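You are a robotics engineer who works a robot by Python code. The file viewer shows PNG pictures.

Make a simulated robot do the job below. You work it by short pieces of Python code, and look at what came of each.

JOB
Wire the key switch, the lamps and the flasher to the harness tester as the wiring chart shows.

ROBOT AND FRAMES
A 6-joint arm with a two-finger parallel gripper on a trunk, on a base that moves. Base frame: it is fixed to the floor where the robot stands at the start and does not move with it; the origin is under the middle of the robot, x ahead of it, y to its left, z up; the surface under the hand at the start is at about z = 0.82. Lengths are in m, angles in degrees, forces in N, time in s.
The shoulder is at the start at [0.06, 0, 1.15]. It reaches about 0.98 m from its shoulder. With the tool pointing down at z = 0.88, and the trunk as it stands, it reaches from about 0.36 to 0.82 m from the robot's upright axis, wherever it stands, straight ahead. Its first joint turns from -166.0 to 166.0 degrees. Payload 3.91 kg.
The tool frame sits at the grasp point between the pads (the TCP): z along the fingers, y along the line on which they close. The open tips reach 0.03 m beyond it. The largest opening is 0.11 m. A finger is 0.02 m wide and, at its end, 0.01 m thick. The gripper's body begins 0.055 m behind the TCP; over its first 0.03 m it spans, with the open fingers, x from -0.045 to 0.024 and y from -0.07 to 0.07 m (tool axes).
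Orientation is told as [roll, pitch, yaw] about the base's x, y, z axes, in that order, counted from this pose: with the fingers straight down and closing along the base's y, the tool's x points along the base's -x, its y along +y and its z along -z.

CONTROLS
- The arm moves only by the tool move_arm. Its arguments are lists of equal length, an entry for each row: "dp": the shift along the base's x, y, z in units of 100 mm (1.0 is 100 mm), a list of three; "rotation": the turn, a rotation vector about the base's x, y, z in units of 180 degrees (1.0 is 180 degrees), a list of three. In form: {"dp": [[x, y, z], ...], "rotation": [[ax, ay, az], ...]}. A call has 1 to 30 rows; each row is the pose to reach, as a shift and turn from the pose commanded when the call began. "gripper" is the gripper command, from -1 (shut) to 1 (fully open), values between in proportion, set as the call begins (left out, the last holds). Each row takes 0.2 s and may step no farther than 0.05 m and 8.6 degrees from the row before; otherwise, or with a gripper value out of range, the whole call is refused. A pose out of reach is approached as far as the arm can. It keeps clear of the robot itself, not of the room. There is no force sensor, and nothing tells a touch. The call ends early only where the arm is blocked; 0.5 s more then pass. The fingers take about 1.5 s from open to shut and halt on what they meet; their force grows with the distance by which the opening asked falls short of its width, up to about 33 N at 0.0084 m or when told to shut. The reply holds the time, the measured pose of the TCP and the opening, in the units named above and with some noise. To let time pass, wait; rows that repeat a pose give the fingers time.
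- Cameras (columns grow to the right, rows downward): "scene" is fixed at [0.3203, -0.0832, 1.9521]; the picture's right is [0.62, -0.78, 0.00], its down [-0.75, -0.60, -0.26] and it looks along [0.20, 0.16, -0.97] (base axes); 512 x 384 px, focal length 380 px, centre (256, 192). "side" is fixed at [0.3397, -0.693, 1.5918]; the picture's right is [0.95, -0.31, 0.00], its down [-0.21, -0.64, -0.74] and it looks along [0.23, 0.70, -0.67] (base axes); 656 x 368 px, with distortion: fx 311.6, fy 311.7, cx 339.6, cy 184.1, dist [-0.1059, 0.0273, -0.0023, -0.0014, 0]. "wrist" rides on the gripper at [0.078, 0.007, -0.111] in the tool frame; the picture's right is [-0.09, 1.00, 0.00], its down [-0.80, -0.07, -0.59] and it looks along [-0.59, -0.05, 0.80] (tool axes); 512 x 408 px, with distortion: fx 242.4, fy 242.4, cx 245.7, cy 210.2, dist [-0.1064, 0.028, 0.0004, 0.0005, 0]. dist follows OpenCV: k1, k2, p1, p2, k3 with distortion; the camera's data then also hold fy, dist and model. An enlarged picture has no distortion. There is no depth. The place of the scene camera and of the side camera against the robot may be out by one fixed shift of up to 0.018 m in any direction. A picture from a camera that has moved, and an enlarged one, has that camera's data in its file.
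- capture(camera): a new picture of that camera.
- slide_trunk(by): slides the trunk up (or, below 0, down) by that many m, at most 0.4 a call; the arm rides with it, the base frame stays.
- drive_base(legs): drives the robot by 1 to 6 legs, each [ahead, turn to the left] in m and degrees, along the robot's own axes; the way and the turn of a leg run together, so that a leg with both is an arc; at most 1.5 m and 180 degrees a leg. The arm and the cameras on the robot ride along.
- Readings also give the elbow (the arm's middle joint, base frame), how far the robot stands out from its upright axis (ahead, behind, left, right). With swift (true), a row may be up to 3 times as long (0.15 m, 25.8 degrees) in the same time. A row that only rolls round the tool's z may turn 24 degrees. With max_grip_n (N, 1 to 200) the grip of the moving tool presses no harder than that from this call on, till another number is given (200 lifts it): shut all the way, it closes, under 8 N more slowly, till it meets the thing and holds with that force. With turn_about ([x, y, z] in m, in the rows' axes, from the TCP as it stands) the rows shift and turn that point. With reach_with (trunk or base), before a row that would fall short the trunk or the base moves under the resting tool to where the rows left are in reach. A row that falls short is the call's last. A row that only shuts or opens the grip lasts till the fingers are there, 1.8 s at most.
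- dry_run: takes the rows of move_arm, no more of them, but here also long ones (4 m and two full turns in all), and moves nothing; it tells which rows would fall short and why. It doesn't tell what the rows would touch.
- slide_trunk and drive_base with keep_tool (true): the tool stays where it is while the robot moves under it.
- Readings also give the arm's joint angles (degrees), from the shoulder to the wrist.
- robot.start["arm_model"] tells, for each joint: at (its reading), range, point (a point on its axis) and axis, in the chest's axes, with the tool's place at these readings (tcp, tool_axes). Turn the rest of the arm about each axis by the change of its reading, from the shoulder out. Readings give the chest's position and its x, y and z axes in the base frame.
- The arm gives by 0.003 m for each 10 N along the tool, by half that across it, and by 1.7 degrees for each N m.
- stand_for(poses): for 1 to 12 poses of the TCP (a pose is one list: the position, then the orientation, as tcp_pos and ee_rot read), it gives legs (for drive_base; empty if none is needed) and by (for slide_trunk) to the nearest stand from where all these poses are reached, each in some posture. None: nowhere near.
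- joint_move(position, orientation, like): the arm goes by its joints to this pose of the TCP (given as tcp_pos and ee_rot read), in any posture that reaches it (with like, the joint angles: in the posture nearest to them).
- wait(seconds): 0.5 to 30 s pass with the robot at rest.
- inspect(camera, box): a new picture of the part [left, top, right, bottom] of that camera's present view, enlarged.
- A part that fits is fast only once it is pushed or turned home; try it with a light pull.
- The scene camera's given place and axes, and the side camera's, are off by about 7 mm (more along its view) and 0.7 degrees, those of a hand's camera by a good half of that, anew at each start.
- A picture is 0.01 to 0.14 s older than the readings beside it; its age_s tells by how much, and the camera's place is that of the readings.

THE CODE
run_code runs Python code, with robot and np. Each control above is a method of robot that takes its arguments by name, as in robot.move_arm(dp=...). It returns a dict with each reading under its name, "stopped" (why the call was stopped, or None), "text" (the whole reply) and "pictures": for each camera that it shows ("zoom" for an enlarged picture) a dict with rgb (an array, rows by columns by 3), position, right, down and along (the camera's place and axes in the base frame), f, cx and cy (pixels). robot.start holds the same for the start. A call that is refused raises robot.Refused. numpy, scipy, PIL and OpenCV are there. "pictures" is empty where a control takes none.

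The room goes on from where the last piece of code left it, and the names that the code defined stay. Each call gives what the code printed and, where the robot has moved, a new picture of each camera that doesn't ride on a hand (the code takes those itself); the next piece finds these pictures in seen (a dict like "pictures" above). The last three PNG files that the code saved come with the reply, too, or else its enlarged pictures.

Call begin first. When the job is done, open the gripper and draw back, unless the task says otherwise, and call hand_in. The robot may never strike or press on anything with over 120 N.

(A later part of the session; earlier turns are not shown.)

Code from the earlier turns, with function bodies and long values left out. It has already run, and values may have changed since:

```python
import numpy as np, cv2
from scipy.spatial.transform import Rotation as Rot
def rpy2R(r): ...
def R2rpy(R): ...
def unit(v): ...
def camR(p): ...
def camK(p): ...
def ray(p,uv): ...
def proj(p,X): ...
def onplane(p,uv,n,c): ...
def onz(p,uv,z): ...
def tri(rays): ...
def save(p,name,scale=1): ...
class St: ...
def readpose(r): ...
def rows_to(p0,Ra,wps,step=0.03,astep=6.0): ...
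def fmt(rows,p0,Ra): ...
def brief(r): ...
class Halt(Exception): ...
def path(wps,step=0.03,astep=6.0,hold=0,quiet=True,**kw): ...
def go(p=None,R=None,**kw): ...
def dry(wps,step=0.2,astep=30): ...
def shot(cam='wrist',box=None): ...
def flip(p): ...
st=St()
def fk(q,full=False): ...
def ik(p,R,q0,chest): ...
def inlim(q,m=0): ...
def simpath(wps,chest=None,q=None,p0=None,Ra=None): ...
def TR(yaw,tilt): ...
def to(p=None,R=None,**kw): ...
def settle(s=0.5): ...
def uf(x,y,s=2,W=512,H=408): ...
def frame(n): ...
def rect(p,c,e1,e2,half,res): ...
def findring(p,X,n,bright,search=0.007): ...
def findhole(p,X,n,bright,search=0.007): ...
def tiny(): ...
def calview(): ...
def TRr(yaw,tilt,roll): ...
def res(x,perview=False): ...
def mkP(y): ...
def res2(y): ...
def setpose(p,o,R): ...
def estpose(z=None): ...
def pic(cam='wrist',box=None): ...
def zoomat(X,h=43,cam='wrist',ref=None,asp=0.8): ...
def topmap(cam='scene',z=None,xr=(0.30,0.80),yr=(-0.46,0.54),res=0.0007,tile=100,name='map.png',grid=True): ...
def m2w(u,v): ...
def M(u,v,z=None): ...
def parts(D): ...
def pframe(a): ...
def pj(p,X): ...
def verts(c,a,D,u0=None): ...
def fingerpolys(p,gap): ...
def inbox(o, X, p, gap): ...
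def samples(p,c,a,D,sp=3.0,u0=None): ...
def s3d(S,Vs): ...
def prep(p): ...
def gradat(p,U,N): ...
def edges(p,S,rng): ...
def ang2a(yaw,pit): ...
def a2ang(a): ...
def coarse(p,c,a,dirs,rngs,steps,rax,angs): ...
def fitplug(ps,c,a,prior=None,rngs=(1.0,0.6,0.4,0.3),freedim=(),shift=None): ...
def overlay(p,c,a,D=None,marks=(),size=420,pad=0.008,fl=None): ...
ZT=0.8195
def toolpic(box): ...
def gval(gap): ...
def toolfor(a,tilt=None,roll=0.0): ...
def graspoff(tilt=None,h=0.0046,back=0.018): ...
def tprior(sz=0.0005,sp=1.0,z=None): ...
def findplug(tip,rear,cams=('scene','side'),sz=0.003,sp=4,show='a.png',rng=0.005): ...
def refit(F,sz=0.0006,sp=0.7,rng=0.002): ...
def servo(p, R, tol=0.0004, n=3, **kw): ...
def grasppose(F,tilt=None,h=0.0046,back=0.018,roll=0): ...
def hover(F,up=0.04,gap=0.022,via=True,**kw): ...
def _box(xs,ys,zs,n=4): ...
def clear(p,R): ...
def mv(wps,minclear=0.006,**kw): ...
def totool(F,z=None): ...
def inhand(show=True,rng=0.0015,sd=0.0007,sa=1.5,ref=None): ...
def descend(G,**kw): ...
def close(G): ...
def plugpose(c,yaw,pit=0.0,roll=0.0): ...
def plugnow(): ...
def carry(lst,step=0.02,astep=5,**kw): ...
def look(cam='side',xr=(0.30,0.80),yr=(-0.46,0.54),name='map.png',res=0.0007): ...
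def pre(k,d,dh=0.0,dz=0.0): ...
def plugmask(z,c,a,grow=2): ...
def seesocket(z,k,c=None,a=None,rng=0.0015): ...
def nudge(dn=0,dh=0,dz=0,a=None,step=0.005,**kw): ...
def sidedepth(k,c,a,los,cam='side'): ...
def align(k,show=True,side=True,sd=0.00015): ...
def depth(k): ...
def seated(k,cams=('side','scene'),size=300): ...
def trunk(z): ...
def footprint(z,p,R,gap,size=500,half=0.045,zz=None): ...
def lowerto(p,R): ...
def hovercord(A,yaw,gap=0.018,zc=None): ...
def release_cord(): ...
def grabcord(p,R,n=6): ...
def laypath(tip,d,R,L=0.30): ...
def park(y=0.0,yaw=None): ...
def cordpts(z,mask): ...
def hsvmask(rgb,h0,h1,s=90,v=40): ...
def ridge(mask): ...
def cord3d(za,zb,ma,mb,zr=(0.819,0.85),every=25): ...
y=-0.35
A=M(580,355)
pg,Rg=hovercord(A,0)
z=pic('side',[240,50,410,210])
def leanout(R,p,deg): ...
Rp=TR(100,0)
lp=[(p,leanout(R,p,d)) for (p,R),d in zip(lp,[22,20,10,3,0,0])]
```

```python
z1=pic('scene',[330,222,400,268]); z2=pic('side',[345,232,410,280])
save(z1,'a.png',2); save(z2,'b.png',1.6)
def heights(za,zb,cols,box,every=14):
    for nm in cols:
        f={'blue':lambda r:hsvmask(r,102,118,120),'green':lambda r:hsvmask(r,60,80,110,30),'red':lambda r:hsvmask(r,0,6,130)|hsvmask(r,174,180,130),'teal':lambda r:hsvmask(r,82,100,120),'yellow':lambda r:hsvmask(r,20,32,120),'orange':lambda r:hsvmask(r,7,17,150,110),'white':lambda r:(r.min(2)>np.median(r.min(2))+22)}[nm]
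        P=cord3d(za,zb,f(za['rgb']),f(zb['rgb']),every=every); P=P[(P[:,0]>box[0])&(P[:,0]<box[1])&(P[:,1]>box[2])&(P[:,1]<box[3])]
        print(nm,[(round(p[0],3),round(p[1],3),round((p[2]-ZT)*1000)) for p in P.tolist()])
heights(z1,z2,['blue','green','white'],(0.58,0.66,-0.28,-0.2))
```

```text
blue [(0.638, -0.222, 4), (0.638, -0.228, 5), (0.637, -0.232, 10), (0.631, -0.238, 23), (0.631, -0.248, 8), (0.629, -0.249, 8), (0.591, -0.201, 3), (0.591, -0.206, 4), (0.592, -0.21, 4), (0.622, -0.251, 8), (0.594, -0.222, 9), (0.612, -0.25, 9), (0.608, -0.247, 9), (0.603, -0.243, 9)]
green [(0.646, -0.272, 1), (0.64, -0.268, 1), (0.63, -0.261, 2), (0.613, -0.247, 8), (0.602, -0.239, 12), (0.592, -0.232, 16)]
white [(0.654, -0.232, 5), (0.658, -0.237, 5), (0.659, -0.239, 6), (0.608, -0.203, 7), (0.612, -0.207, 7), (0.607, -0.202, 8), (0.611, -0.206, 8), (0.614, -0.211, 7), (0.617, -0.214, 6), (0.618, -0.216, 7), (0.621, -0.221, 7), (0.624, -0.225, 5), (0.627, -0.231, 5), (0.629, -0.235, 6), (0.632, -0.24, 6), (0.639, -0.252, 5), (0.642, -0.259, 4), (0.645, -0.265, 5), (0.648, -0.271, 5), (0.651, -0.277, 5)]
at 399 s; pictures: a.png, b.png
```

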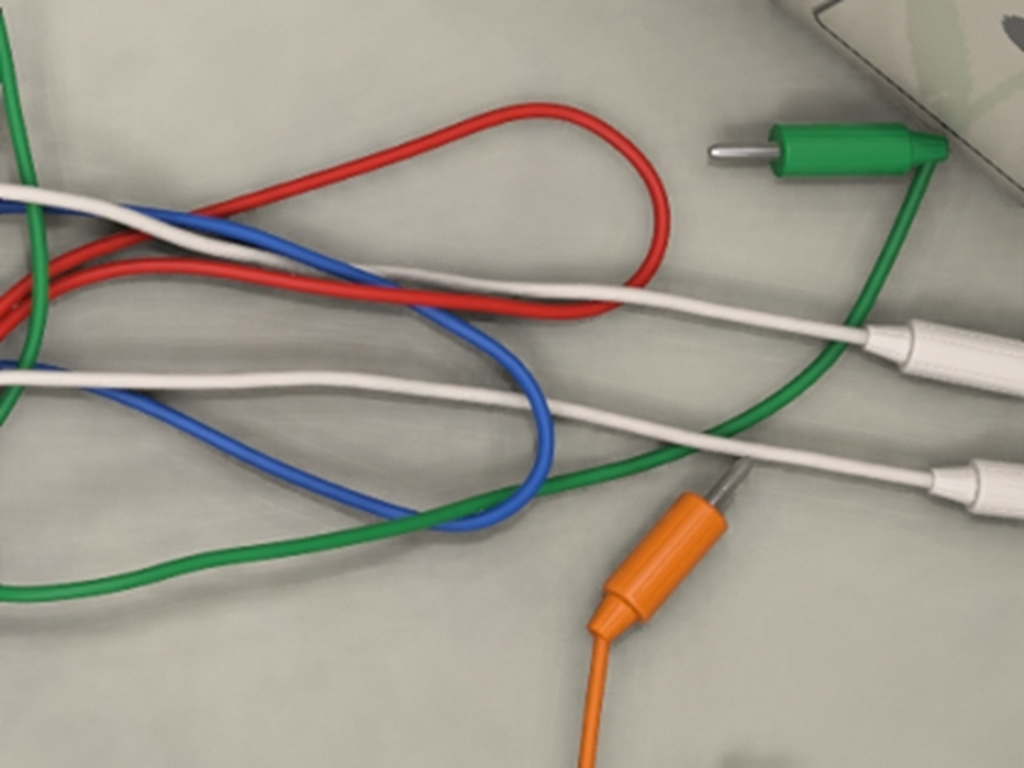

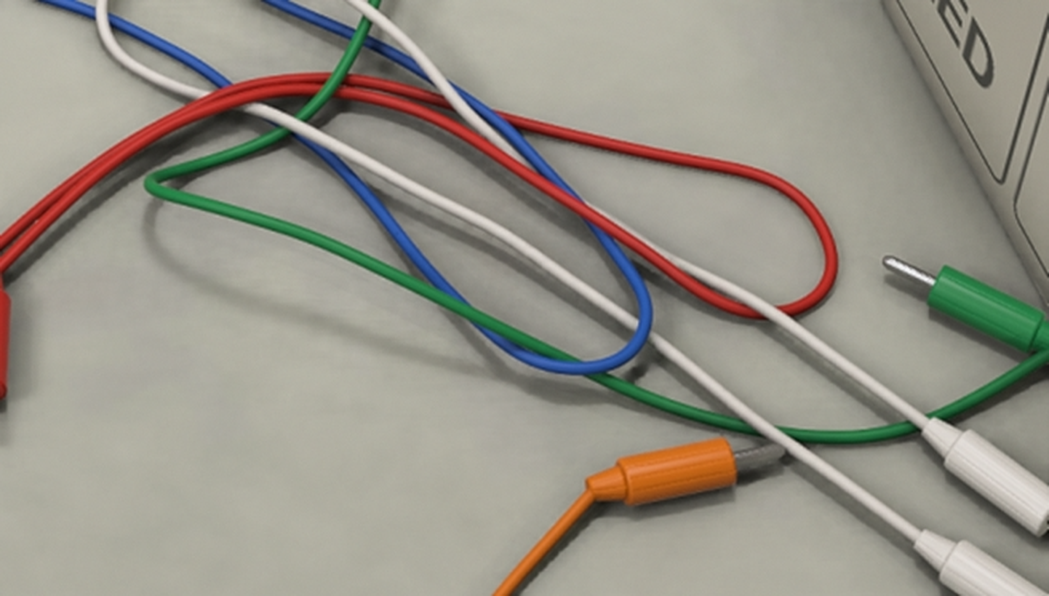

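```python
z1=pic('scene',[295,222,345,260]); z2=pic('side',[325,218,370,252])
heights(z1,z2,['blue','white'],(0.52,0.60,-0.14,-0.08),every=10)
A=np.array([0.549,-0.1055,ZT+0.005]); pg,Rg=hovercord(A,36,gap=0.016,zc=ZT+0.0302+0.002)
zs=[zoomat(A,70),z1,z2]; save(np.hstack([footprint(z,pg,Rg,0.016,400,zz=ZT+0.005) for z in zs]),'a.png')
```

```text
blue [(0.576, -0.103, -1), (0.57, -0.098, 1), (0.572, -0.1, 1), (0.569, -0.096, 1), (0.57, -0.098, 1), (0.599, -0.135, 3), (0.567, -0.094, 0), (0.596, -0.131, 3), (0.597, -0.133, 3), (0.566, -0.094, 0), (0.584, -0.117, 2), (0.586, -0.119, 2), (0.589, -0.122, 2), (0.59, -0.125, 2), (0.592, -0.127, 3), (0.594, -0.129, 3), (0.596, -0.131, 4), (0.579, -0.111, 3), (0.582, -0.114, 3), (0.586, -0.119, 3), (0.587, -0.121, 2), (0.589, -0.124, 3), (0.579, -0.111, 3), (0.561, -0.09, 2), (0.557, -0.085, 1), (0.556, -0.084, 1), (0.555, -0.084, 1), (0.553, -0.083, 1), (0.552, -0.081, 1), (0.549, -0.116, 0), (0.551, -0.119, 1), (0.552, -0.121, 0), (0.554, -0.123, 1), (0.556, -0.126, 0), (0.558, -0.128, 0), (0.546, -0.114, 1), (0.548, -0.116, 1), (0.55, -0.118, 1), (0.552, -0.121, 1), (0.554, -0.123, 1), (0.555, -0.125, 1), (0.557, -0.127, 1), (0.559, -0.13, 1), (0.545, -0.113, 1), (0.562, -0.134, 0), (0.54, -0.107, 1), (0.563, -0.137, 1), (0.564, -0.138, 1), (0.541, -0.109, 3), (0.536, -0.104, 1), (0.535, -0.103, 1), (0.534, -0.102, 1), (0.533, -0.101, 1), (0.532, -0.1, 1), (0.527, -0.096, 1), (0.525, -0.095, 1), (0.521, -0.091, 1)]
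white [(0.589, -0.12, 18), (0.591, -0.122, 18), (0.592, -0.124, 18), (0.594, -0.127, 18), (0.587, -0.118, 18), (0.589, -0.12, 18), (0.59, -0.122, 19), (0.592, -0.125, 19), (0.594, -0.127, 18), (0.596, -0.129, 18), (0.598, -0.132, 17), (0.586, -0.117, 19), (0.597, -0.131, 18), (0.599, -0.133, 17), (0.584, -0.115, 19), (0.599, -0.134, 18), (0.582, -0.113, 18), (0.58, -0.111, 18), (0.58, -0.111, 18), (0.579, -0.11, 18), (0.577, -0.109, 17), (0.575, -0.108, 17), (0.568, -0.103, 16), (0.567, -0.103, 16), (0.564, -0.102, 15), (0.562, -0.101, 15), (0.56, -0.101, 14), (0.557, -0.101, 12), (0.553, -0.101, 11), (0.55, -0.102, 10), (0.548, -0.103, 9), (0.547, -0.104, 8), (0.546, -0.105, 8), (0.544, -0.108, 6), (0.542, -0.113, 5), (0.541, -0.115, 5), (0.539, -0.119, 14), (0.539, -0.12, 16), (0.554, -0.139, 3), (0.546, -0.13, 2), (0.548, -0.132, 2), (0.55, -0.135, 2), (0.552, -0.137, 3)]
at 403 s; pictures: scene, side, a.png
```

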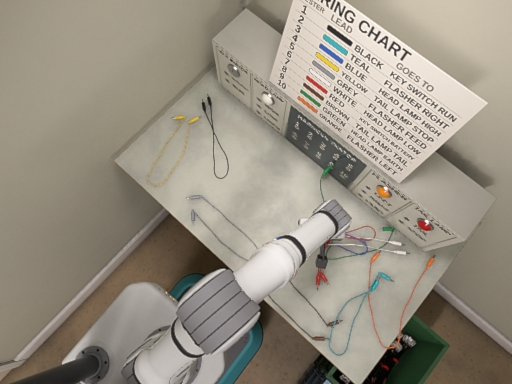

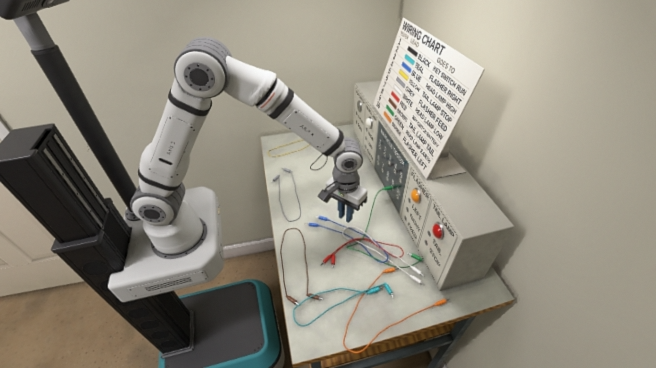

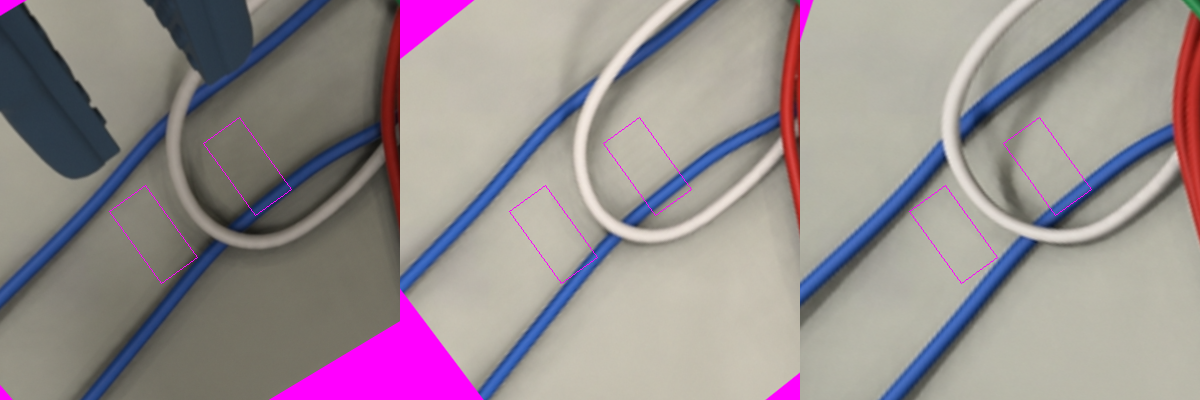

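```python
Rg=TR(12,0); pg=np.array([0.554,-0.1025,ZT+0.0302+0.0048])
to(pg+[0,0,0.05],Rg); grabcord(pg,Rg,n=8)
mv([(st.p+[-0.015,0.03,0.04],st.R),(st.p+[-0.015,0.04,0.15],st.R)],step=0.012); settle()
z=pic('side',[300,170,440,300]); save(z,'b.png',1.6)
```

```text
lowered, err [0.8 0.7 0.6]
cord gap 0.0029
at 415 s; pictures: scene, side, b.png
```

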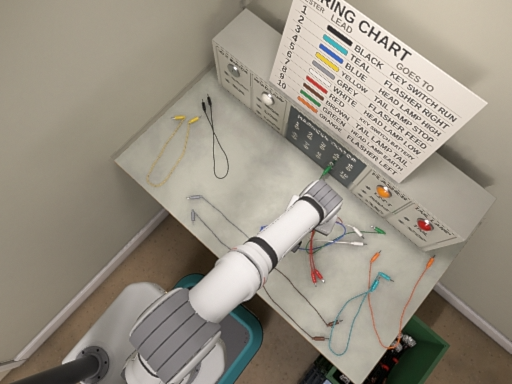

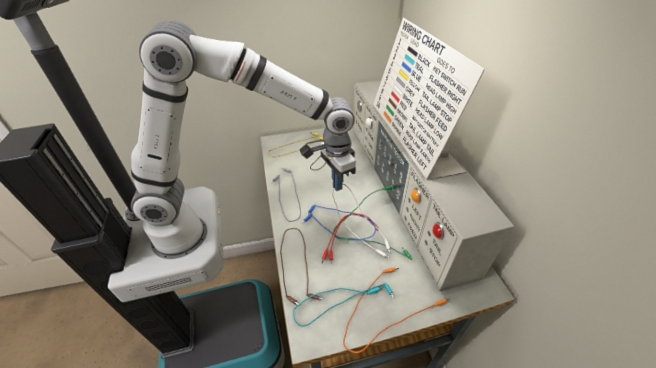

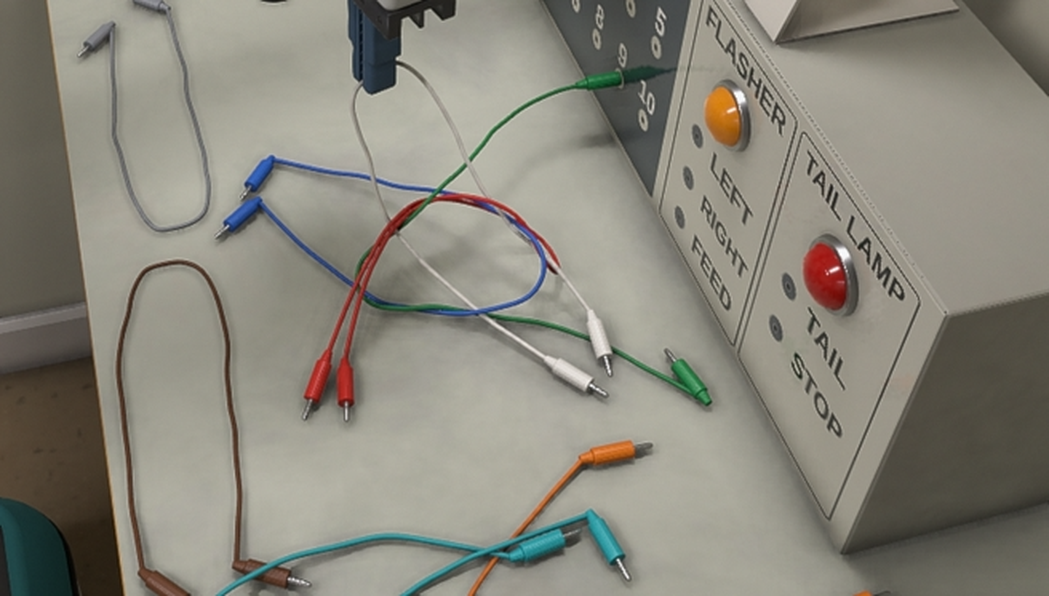

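```python
mv([([0.55,-0.08,1.10],st.R),([0.56,-0.11,1.22],st.R)],step=0.01); settle(1)
z=pic('side',[290,110,450,300]); save(z,'b.png',1.6)
```

```text
at 425 s; pictures: scene, side, b.png
```

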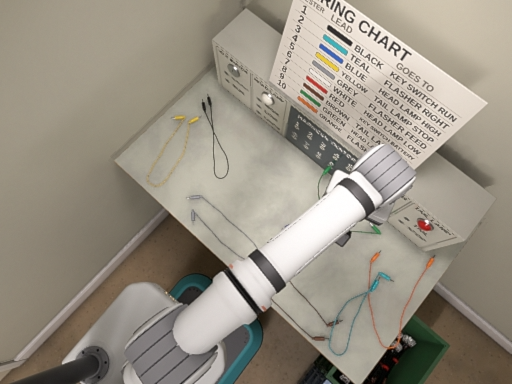

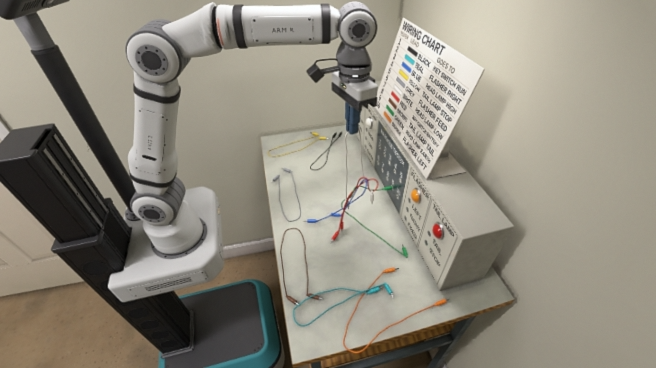

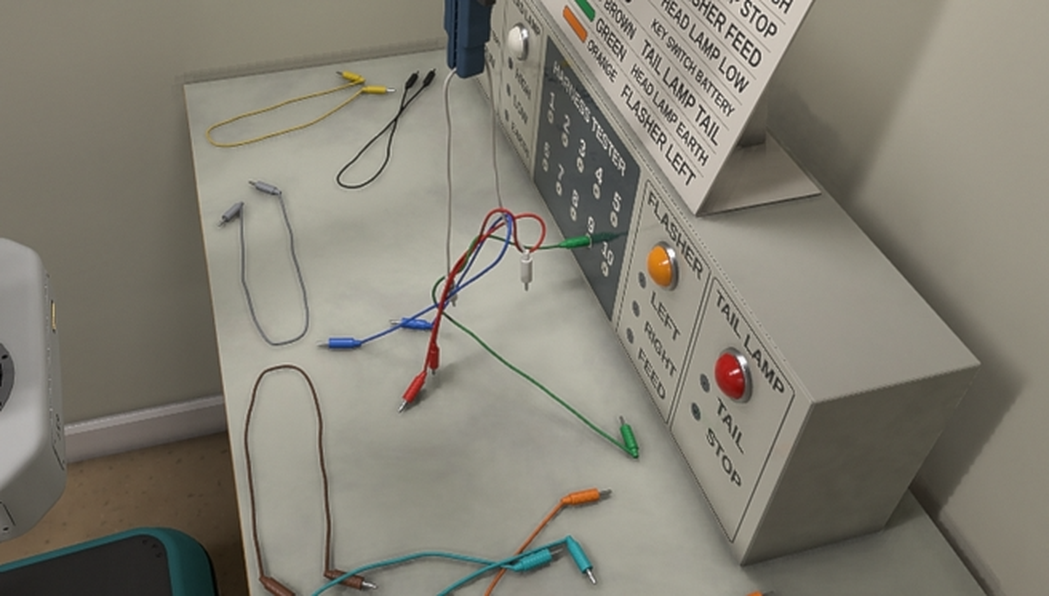

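```python
to([0.55,-0.11,1.29],leanout(st.R,[0.55,-0.11],10),step=0.007); settle(1)
z=pic('side',[300,130,420,270]); save(z,'b.png',1.6)
```

```text
at 430 s; pictures: scene, side, b.png
```

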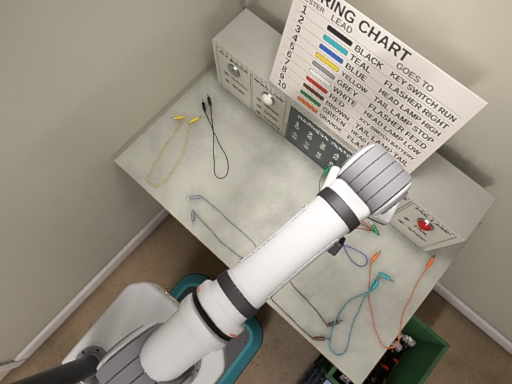

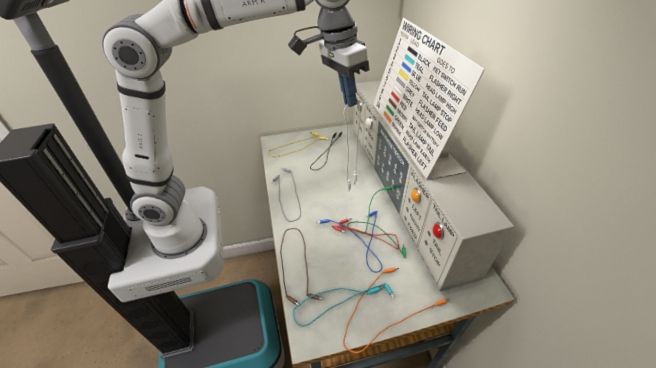

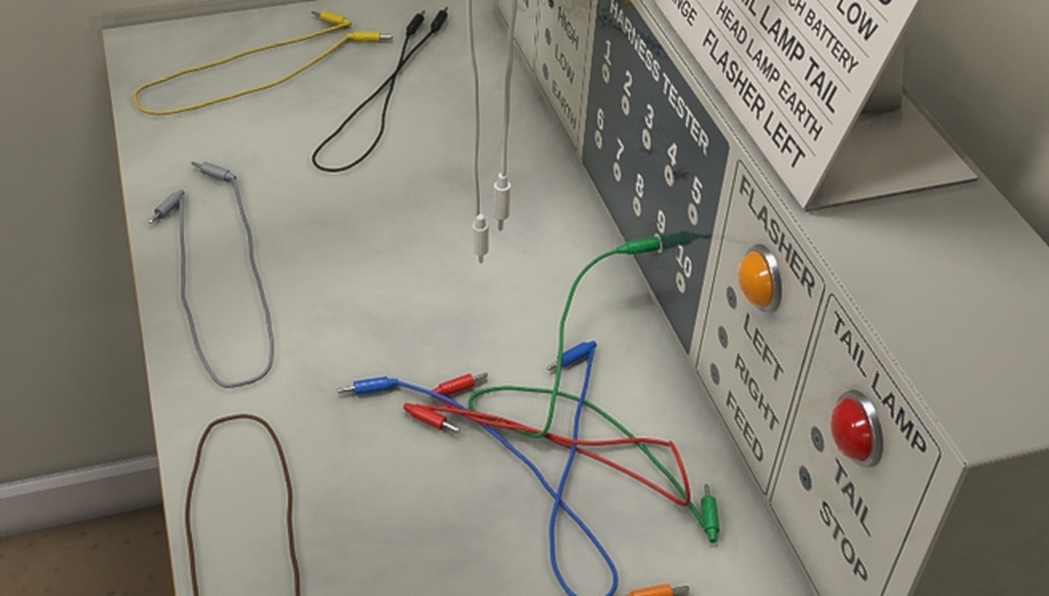

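```python
def laypath(tip,d,R,drag=0.04,L=0.0):
    d=np.array([np.cos(np.radians(d)),np.sin(np.radians(d)),0]); t=np.array([tip[0],tip[1],0])+d*drag
    return [(t-d*s+[0,0,z+L*(z>1)],R) for s,z in [(0.0,1.155),(0.05,1.13),(0.11,1.10),(0.19,1.04),(0.255+drag*0.3,0.96),(0.28+drag*0.8,0.885),(0.285+drag,0.856)]]
Rp=TR(0,0)
mv([([0.49,0.0,1.22],Rp)],step=0.02); settle(2)
mv(laypath((0.487,0.025),-90,Rp),step=0.015); settle()
release_cord()
to(st.p+[0,0,0.06],step=0.015); settle()
park(-0.05); look('scene')
```

```text
release 0.0031 0.0058 0.016
at 456 s; pictures: scene, side, map.png
```

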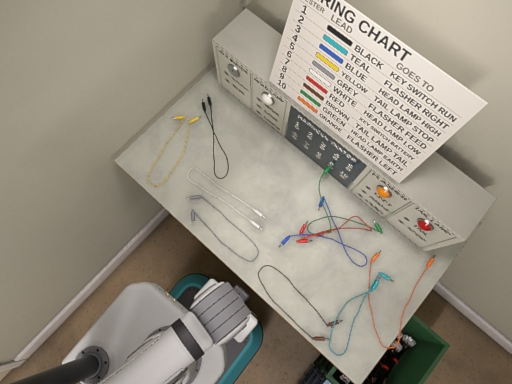

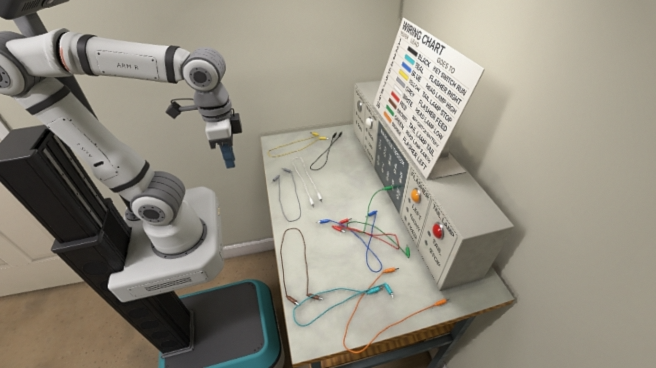

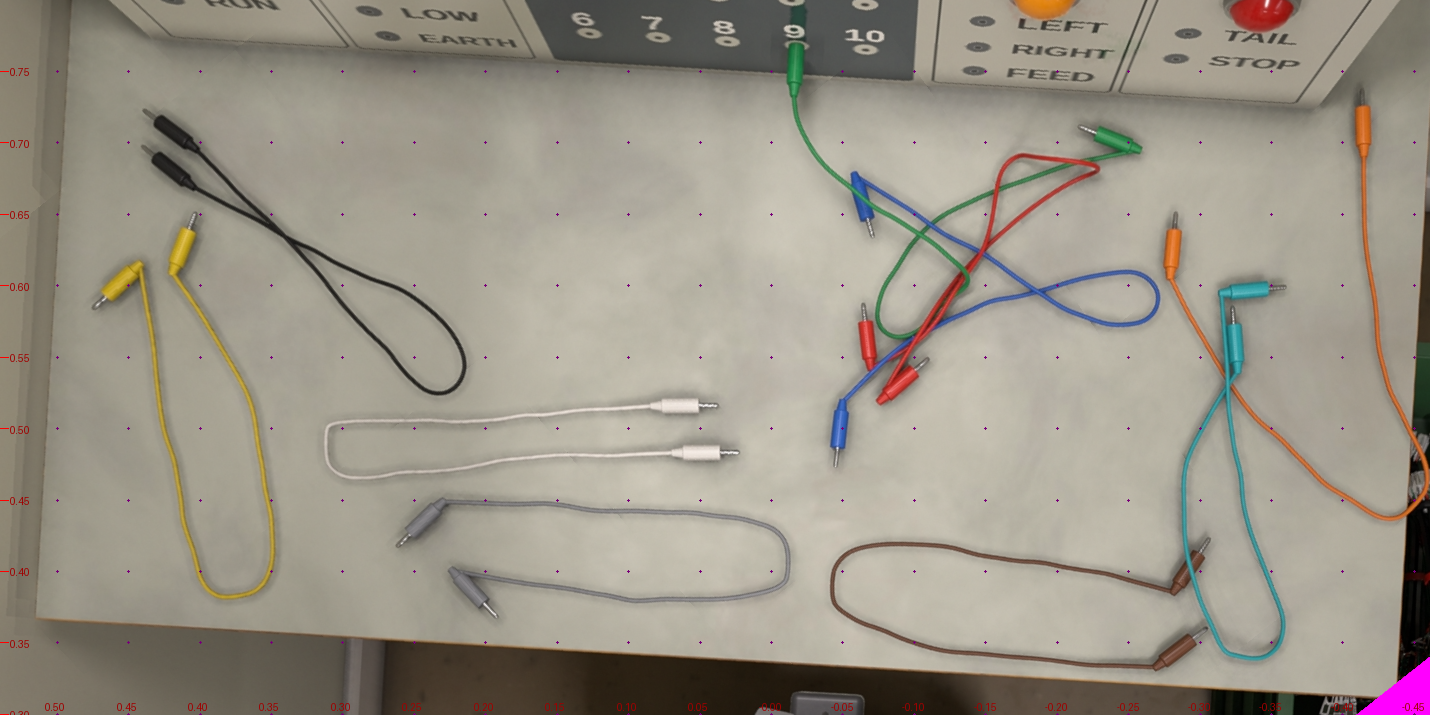

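```python
z1=pic('scene',[275,190,390,275]); z2=pic('side',[315,200,415,278])
save(z1,'a.png',2.2); save(z2,'b.png',1.7)
heights(z1,z2,['red'],(0.62,0.72,-0.26,-0.13),every=10)
```

```text
red [(0.687, -0.165, 4), (0.686, -0.164, 3), (0.689, -0.169, 7), (0.688, -0.17, 8), (0.683, -0.163, 4), (0.689, -0.174, 12), (0.676, -0.159, 3), (0.673, -0.159, 3), (0.67, -0.158, 4), (0.667, -0.158, 5), (0.664, -0.157, 5), (0.661, -0.156, 4), (0.658, -0.156, 5), (0.682, -0.195, 26), (0.653, -0.155, 5), (0.687, -0.201, 9), (0.648, -0.155, 5), (0.685, -0.205, 12), (0.643, -0.153, 4), (0.682, -0.209, 18), (0.637, -0.152, 5), (0.635, -0.152, 6), (0.65, -0.175, 0), (0.655, -0.18, 0), (0.639, -0.161, 0), (0.643, -0.166, 0), (0.648, -0.172, 1), (0.652, -0.177, 1), (0.657, -0.184, 1), (0.661, -0.189, 0), (0.63, -0.151, -1), (0.636, -0.159, 1), (0.635, -0.163, 19), (0.656, -0.184, 2), (0.66, -0.189, 1), (0.665, -0.195, 1), (0.625, -0.148, 7), (0.663, -0.194, 2), (0.667, -0.199, 1), (0.623, -0.147, 8), (0.671, -0.204, 0), (0.67, -0.205, 1), (0.677, -0.221, 28), (0.673, -0.209, 2), (0.676, -0.215, 2), (0.676, -0.216, 3), (0.677, -0.218, 4), (0.678, -0.221, 6), (0.677, -0.223, 9)]
at 456 s; pictures: a.png, b.png
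```

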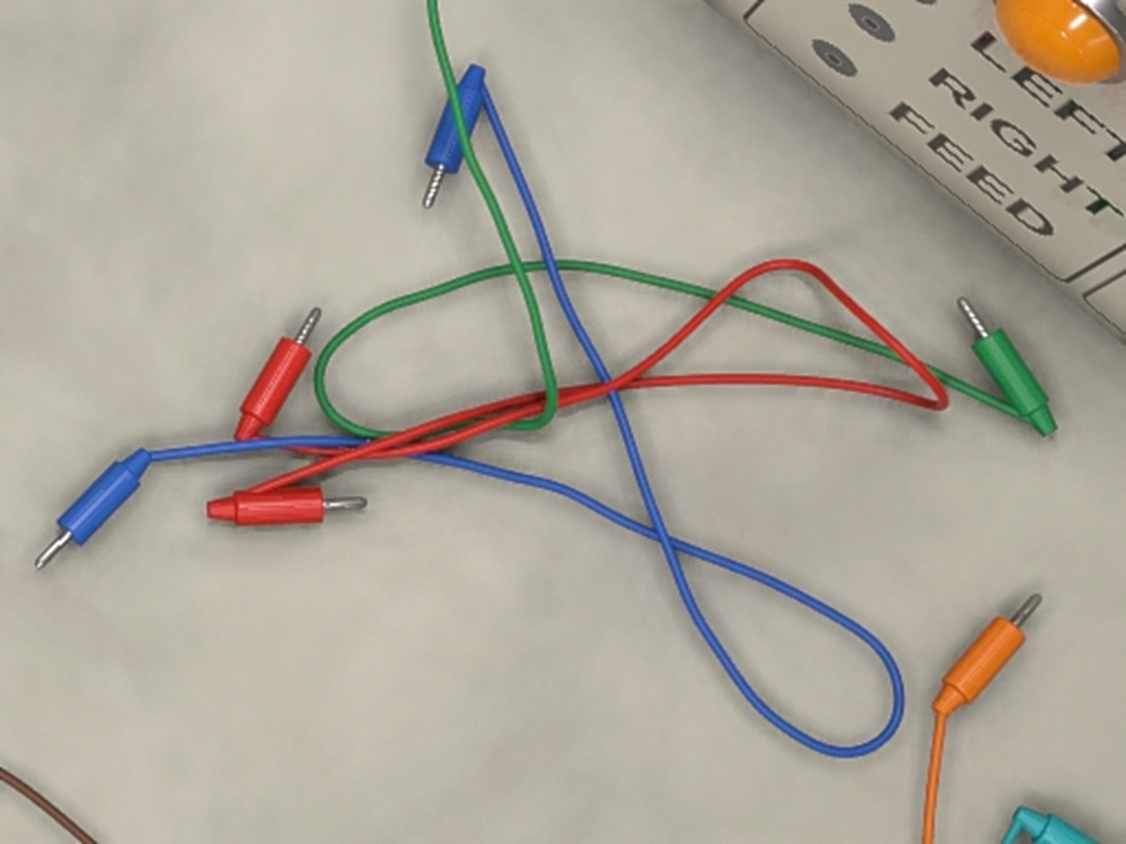

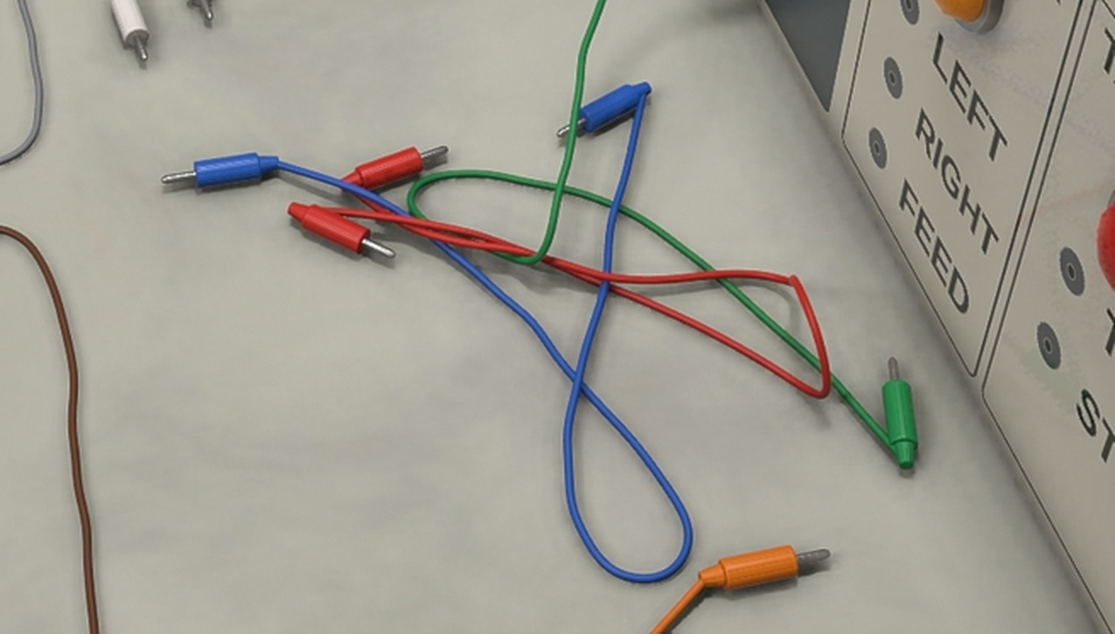

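```python
A=M(1158,298); pg,Rg=hovercord(A,0,gap=0.014)
```

```text
at 461 s; pictures: scene, side, a.png
```

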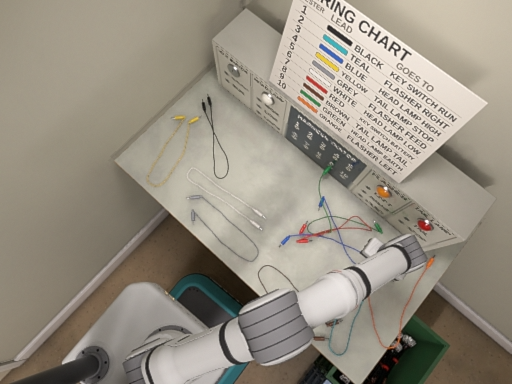

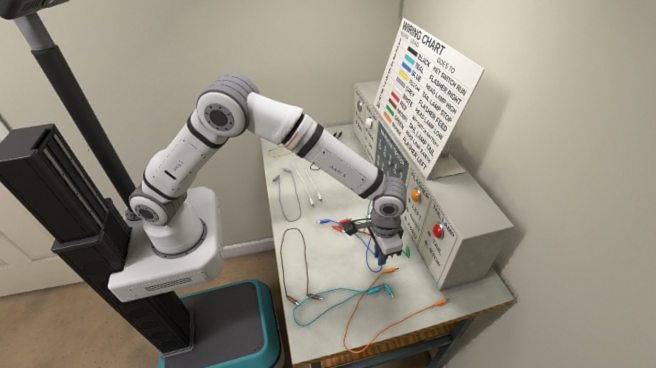

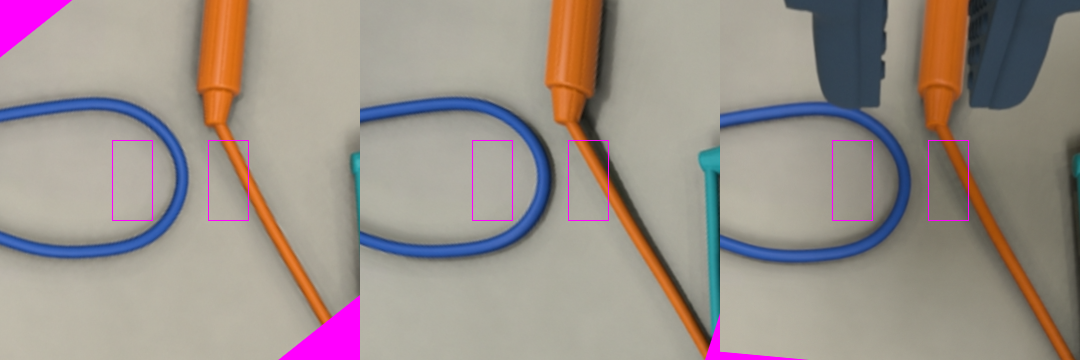

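```python
A2=A+[-0.0145,0.007,0]; pg,Rg=hovercord(A2,-54,gap=0.014)
grabcord(pg,Rg)
mv([(st.p+[-0.01,-0.03,0.05],st.R),(st.p+[-0.01,-0.01,0.16],st.R),([0.575,-0.21,1.10],st.R),([0.575,-0.16,1.2],st.R)],step=0.01); settle(1)
z=pic('side',[290,110,450,300]); save(z,'b.png',1.6)
```

```text
lowered, err [-0.3  1.6 -0.6]
cord gap 0.0026
at 481 s; pictures: scene, side, a.png, b.png
```

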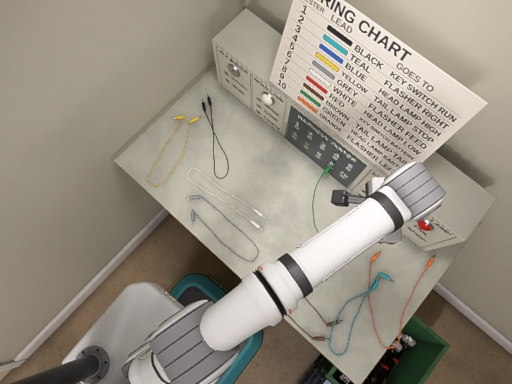

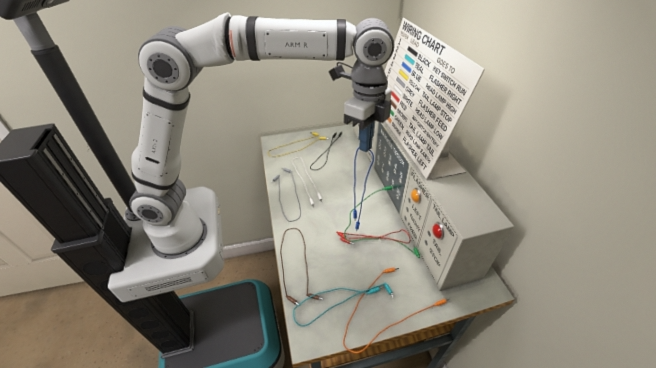

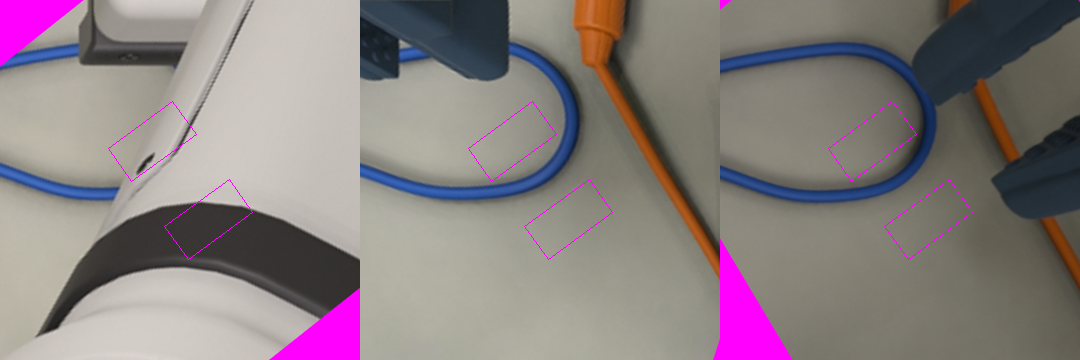

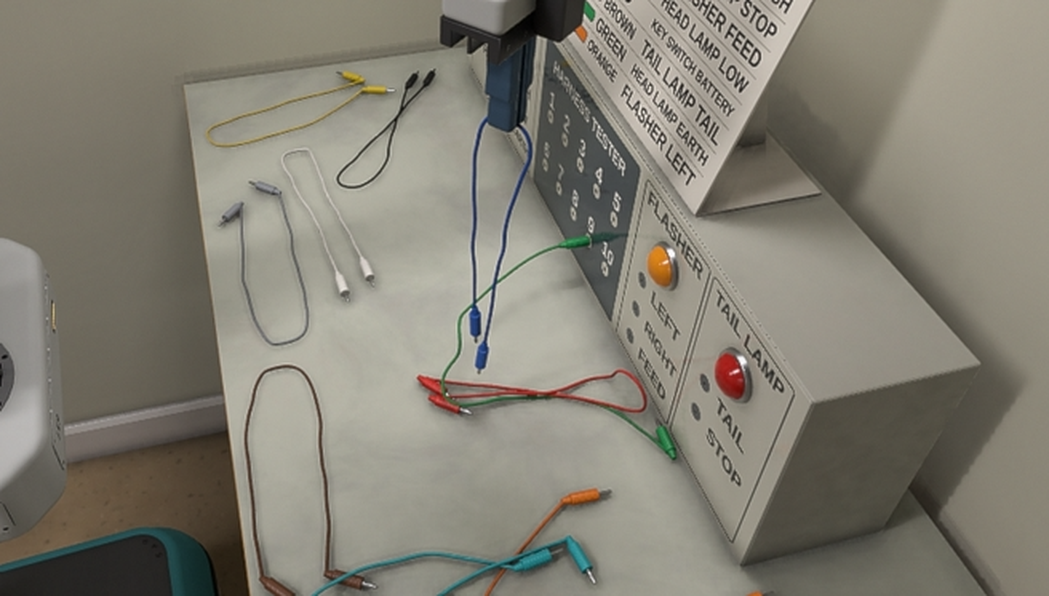

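```python
Rp=TR(10,0)
lp=laypath((0.502,-0.268),-82,Rp,drag=0.012,L=0.008)
mv([(lp[0][0]+[0,0,0.04],Rp)],step=0.02); settle(2)
mv(lp,step=0.015); settle()
release_cord()
to(st.p+[0,0,0.06],step=0.015); settle()
park(-0.05); look('scene')
z1=pic('scene',[290,180,400,260]); save(z1,'a.png',2)
```

```text
release 0.003 0.006 0.016
at 510 s; pictures: scene, side, map.png, a.png
```

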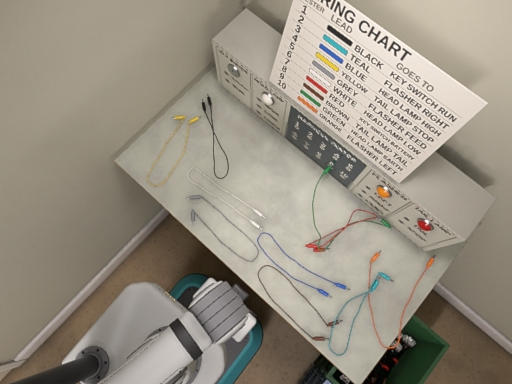

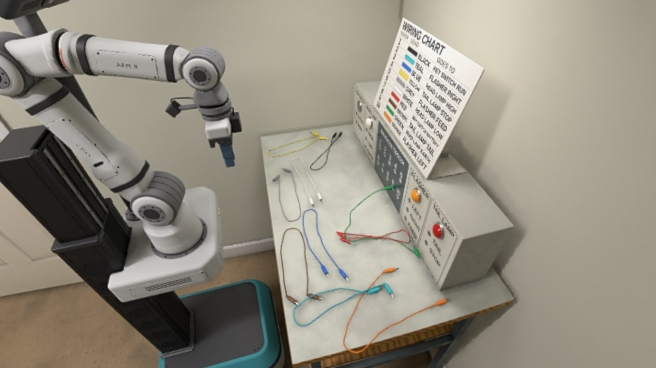

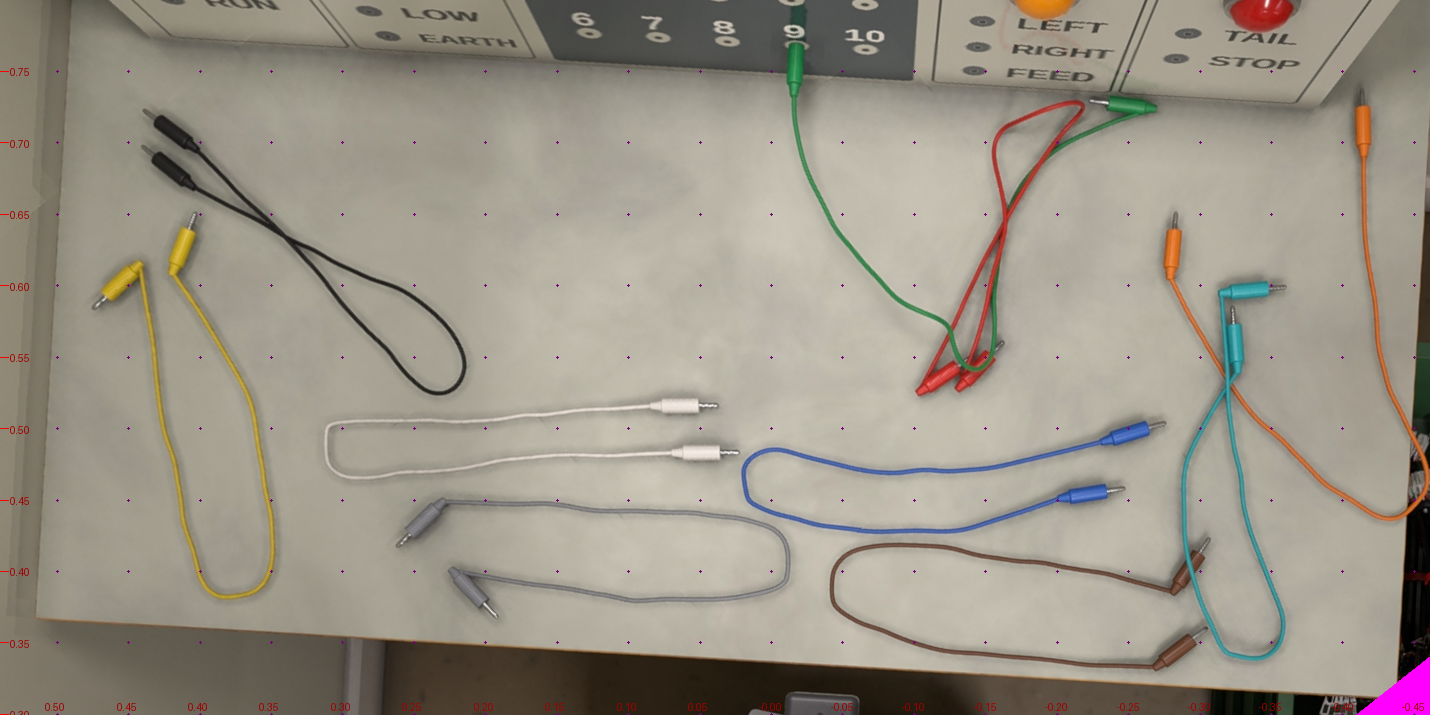

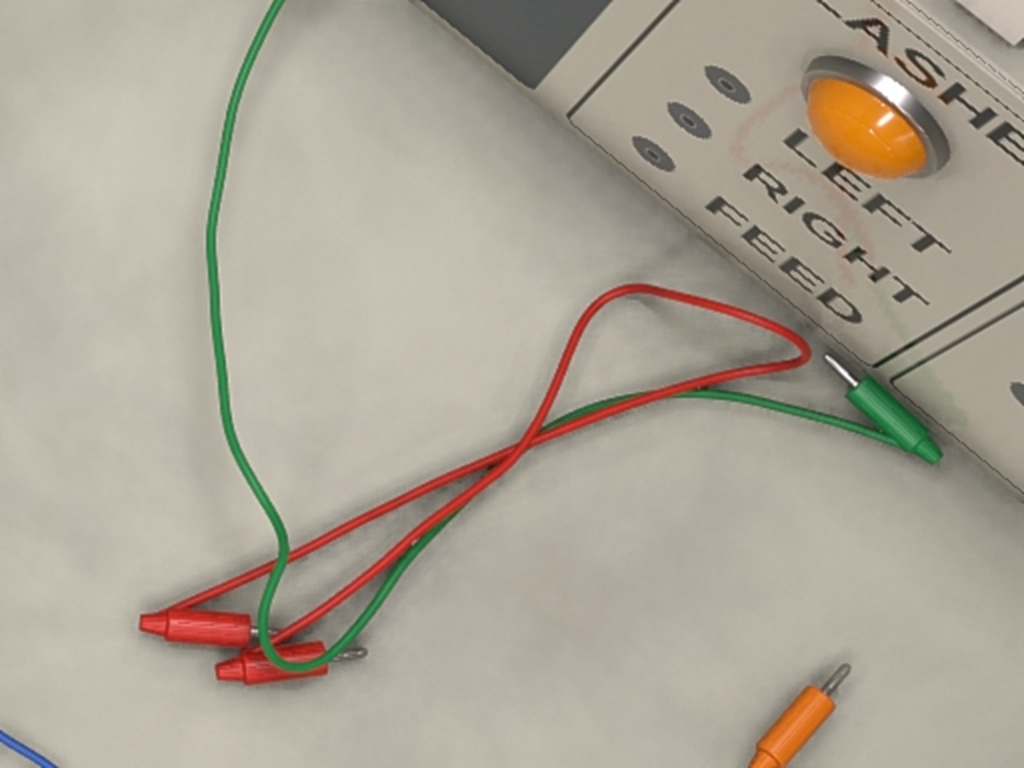

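```python
z1=pic('scene',[300,215,345,258]); z2=pic('side',[330,210,375,250])
heights(z1,z2,['green','red'],(0.52,0.62,-0.17,-0.06),every=10)
save(np.hstack([cv2.resize(z1['rgb'],(533,400)),cv2.resize(z2['rgb'],(713,400))]),'a.png')
```

```text
green [(0.611, -0.158, 5), (0.608, -0.158, 6), (0.607, -0.158, 6), (0.604, -0.157, 6), (0.601, -0.157, 7), (0.589, -0.155, 9), (0.587, -0.155, 9), (0.585, -0.156, 9), (0.583, -0.155, 9), (0.581, -0.156, 9), (0.579, -0.156, 9), (0.576, -0.156, 9), (0.572, -0.156, 10), (0.569, -0.156, 10), (0.567, -0.156, 10), (0.566, -0.155, 10), (0.563, -0.156, 11), (0.561, -0.155, 11), (0.558, -0.155, 11), (0.556, -0.155, 11), (0.553, -0.154, 11), (0.552, -0.154, 12), (0.55, -0.153, 13), (0.548, -0.152, 13), (0.546, -0.151, 14), (0.541, -0.147, 18)]
red [(0.612, -0.146, 4), (0.609, -0.144, 4), (0.606, -0.143, 4), (0.612, -0.156, 13), (0.599, -0.14, 4), (0.597, -0.139, 5), (0.606, -0.154, 11), (0.589, -0.135, 5), (0.6, -0.153, 11), (0.599, -0.153, 11), (0.581, -0.131, 5), (0.595, -0.152, 12), (0.593, -0.151, 11), (0.59, -0.151, 11), (0.587, -0.15, 11), (0.585, -0.15, 11), (0.583, -0.15, 11), (0.581, -0.149, 11), (0.576, -0.147, 26), (0.555, -0.119, 4), (0.552, -0.117, 4), (0.55, -0.116, 4), (0.544, -0.113, 5), (0.568, -0.146, 10), (0.566, -0.145, 10), (0.562, -0.144, 10), (0.556, -0.142, 29), (0.554, -0.141, 29), (0.527, -0.104, 4), (0.528, -0.107, 5), (0.533, -0.115, 6), (0.535, -0.118, 5), (0.536, -0.119, 5), (0.553, -0.141, 9), (0.538, -0.122, 7), (0.538, -0.124, 9), (0.552, -0.14, 9), (0.528, -0.112, 8), (0.549, -0.139, 9), (0.546, -0.139, 9), (0.549, -0.149, 20), (0.541, -0.142, 26), (0.545, -0.145, 17), (0.528, -0.134, 30), (0.525, -0.131, 30), (0.546, -0.154, 7), (0.536, -0.144, 16), (0.54, -0.147, 5), (0.542, -0.15, 6)]
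at 513 s; pictures: a.png
```

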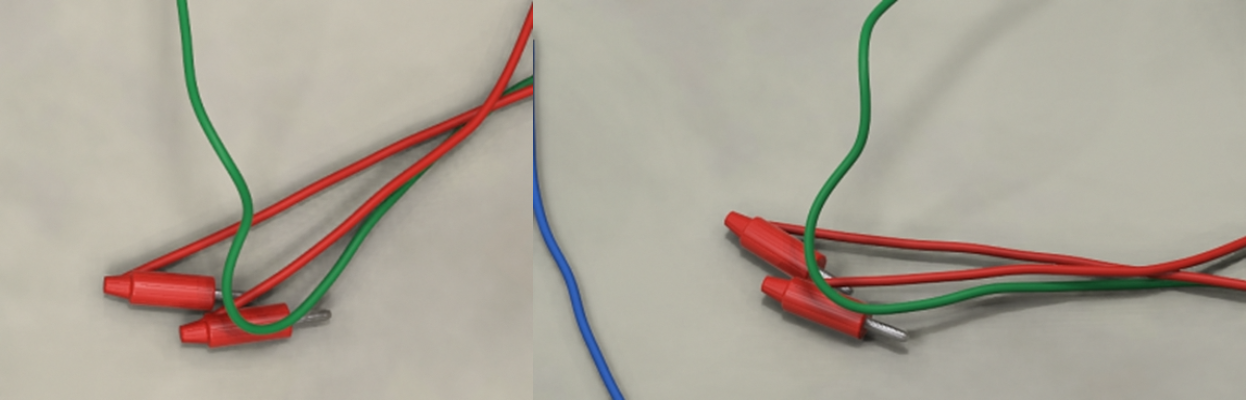

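```python
g=lambda r:hsvmask(r,60,80,110,30)
P=cord3d(z1,z2,g(z1['rgb']),g(z2['rgb']),zr=(0.835,0.89),every=6); P=P[(P[:,1]>-0.15)&(P[:,0]<0.6)]
print([(round(p[0],3),round(p[1],3),round((p[2]-ZT)*1000)) for p in P.tolist()])
```

```text
[(0.586, -0.079, 61), (0.584, -0.08, 63), (0.583, -0.08, 63), (0.582, -0.081, 64), (0.581, -0.082, 63), (0.58, -0.083, 64), (0.578, -0.085, 65), (0.578, -0.085, 65), (0.577, -0.086, 65), (0.575, -0.088, 66), (0.572, -0.093, 68), (0.57, -0.096, 68), (0.568, -0.099, 69), (0.567, -0.102, 68), (0.567, -0.104, 68), (0.566, -0.106, 67), (0.565, -0.108, 66), (0.564, -0.11, 66), (0.563, -0.116, 60), (0.563, -0.117, 58), (0.562, -0.119, 57), (0.561, -0.12, 54), (0.561, -0.12, 53), (0.561, -0.121, 52), (0.56, -0.121, 52), (0.56, -0.122, 51), (0.559, -0.122, 51), (0.559, -0.123, 50), (0.556, -0.124, 46), (0.543, -0.13, 33), (0.539, -0.135, 27), (0.541, -0.138, 15), (0.541, -0.149, 70), (0.539, -0.139, 18), (0.539, -0.14, 19), (0.539, -0.149, 67), (0.538, -0.149, 64), (0.537, -0.148, 61), (0.538, -0.143, 23), (0.536, -0.144, 35), (0.536, -0.146, 45)]
at 513 s; pictures: none, as the robot has not moved
```

```python
A=np.array([0.5425,-0.131,ZT+0.031]); Rg=TR(35,0); pg=np.array([A[0],A[1],ZT+0.0302+0.019])
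mv([([*A[:2],1.0],Rg),(pg+[0,0,0.08],Rg)],gripper=gval(0.024)); settle()
z=zoomat(A,70); save(footprint(z,pg,Rg,0.024,360,zz=A[2]),'a.png')
grabcord(pg,Rg)
mv([([0.545,-0.11,0.95],Rg),([0.59,-0.04,1.05],TR(20,0))],step=0.01); settle()
z=pic('side',[300,150,450,290]); save(z,'b.png',1.4)
```

```text
lowered, err [ 0.1 -1.  -0.8]
cord gap 0.0028
at 533 s; pictures: scene, side, a.png, b.png
```

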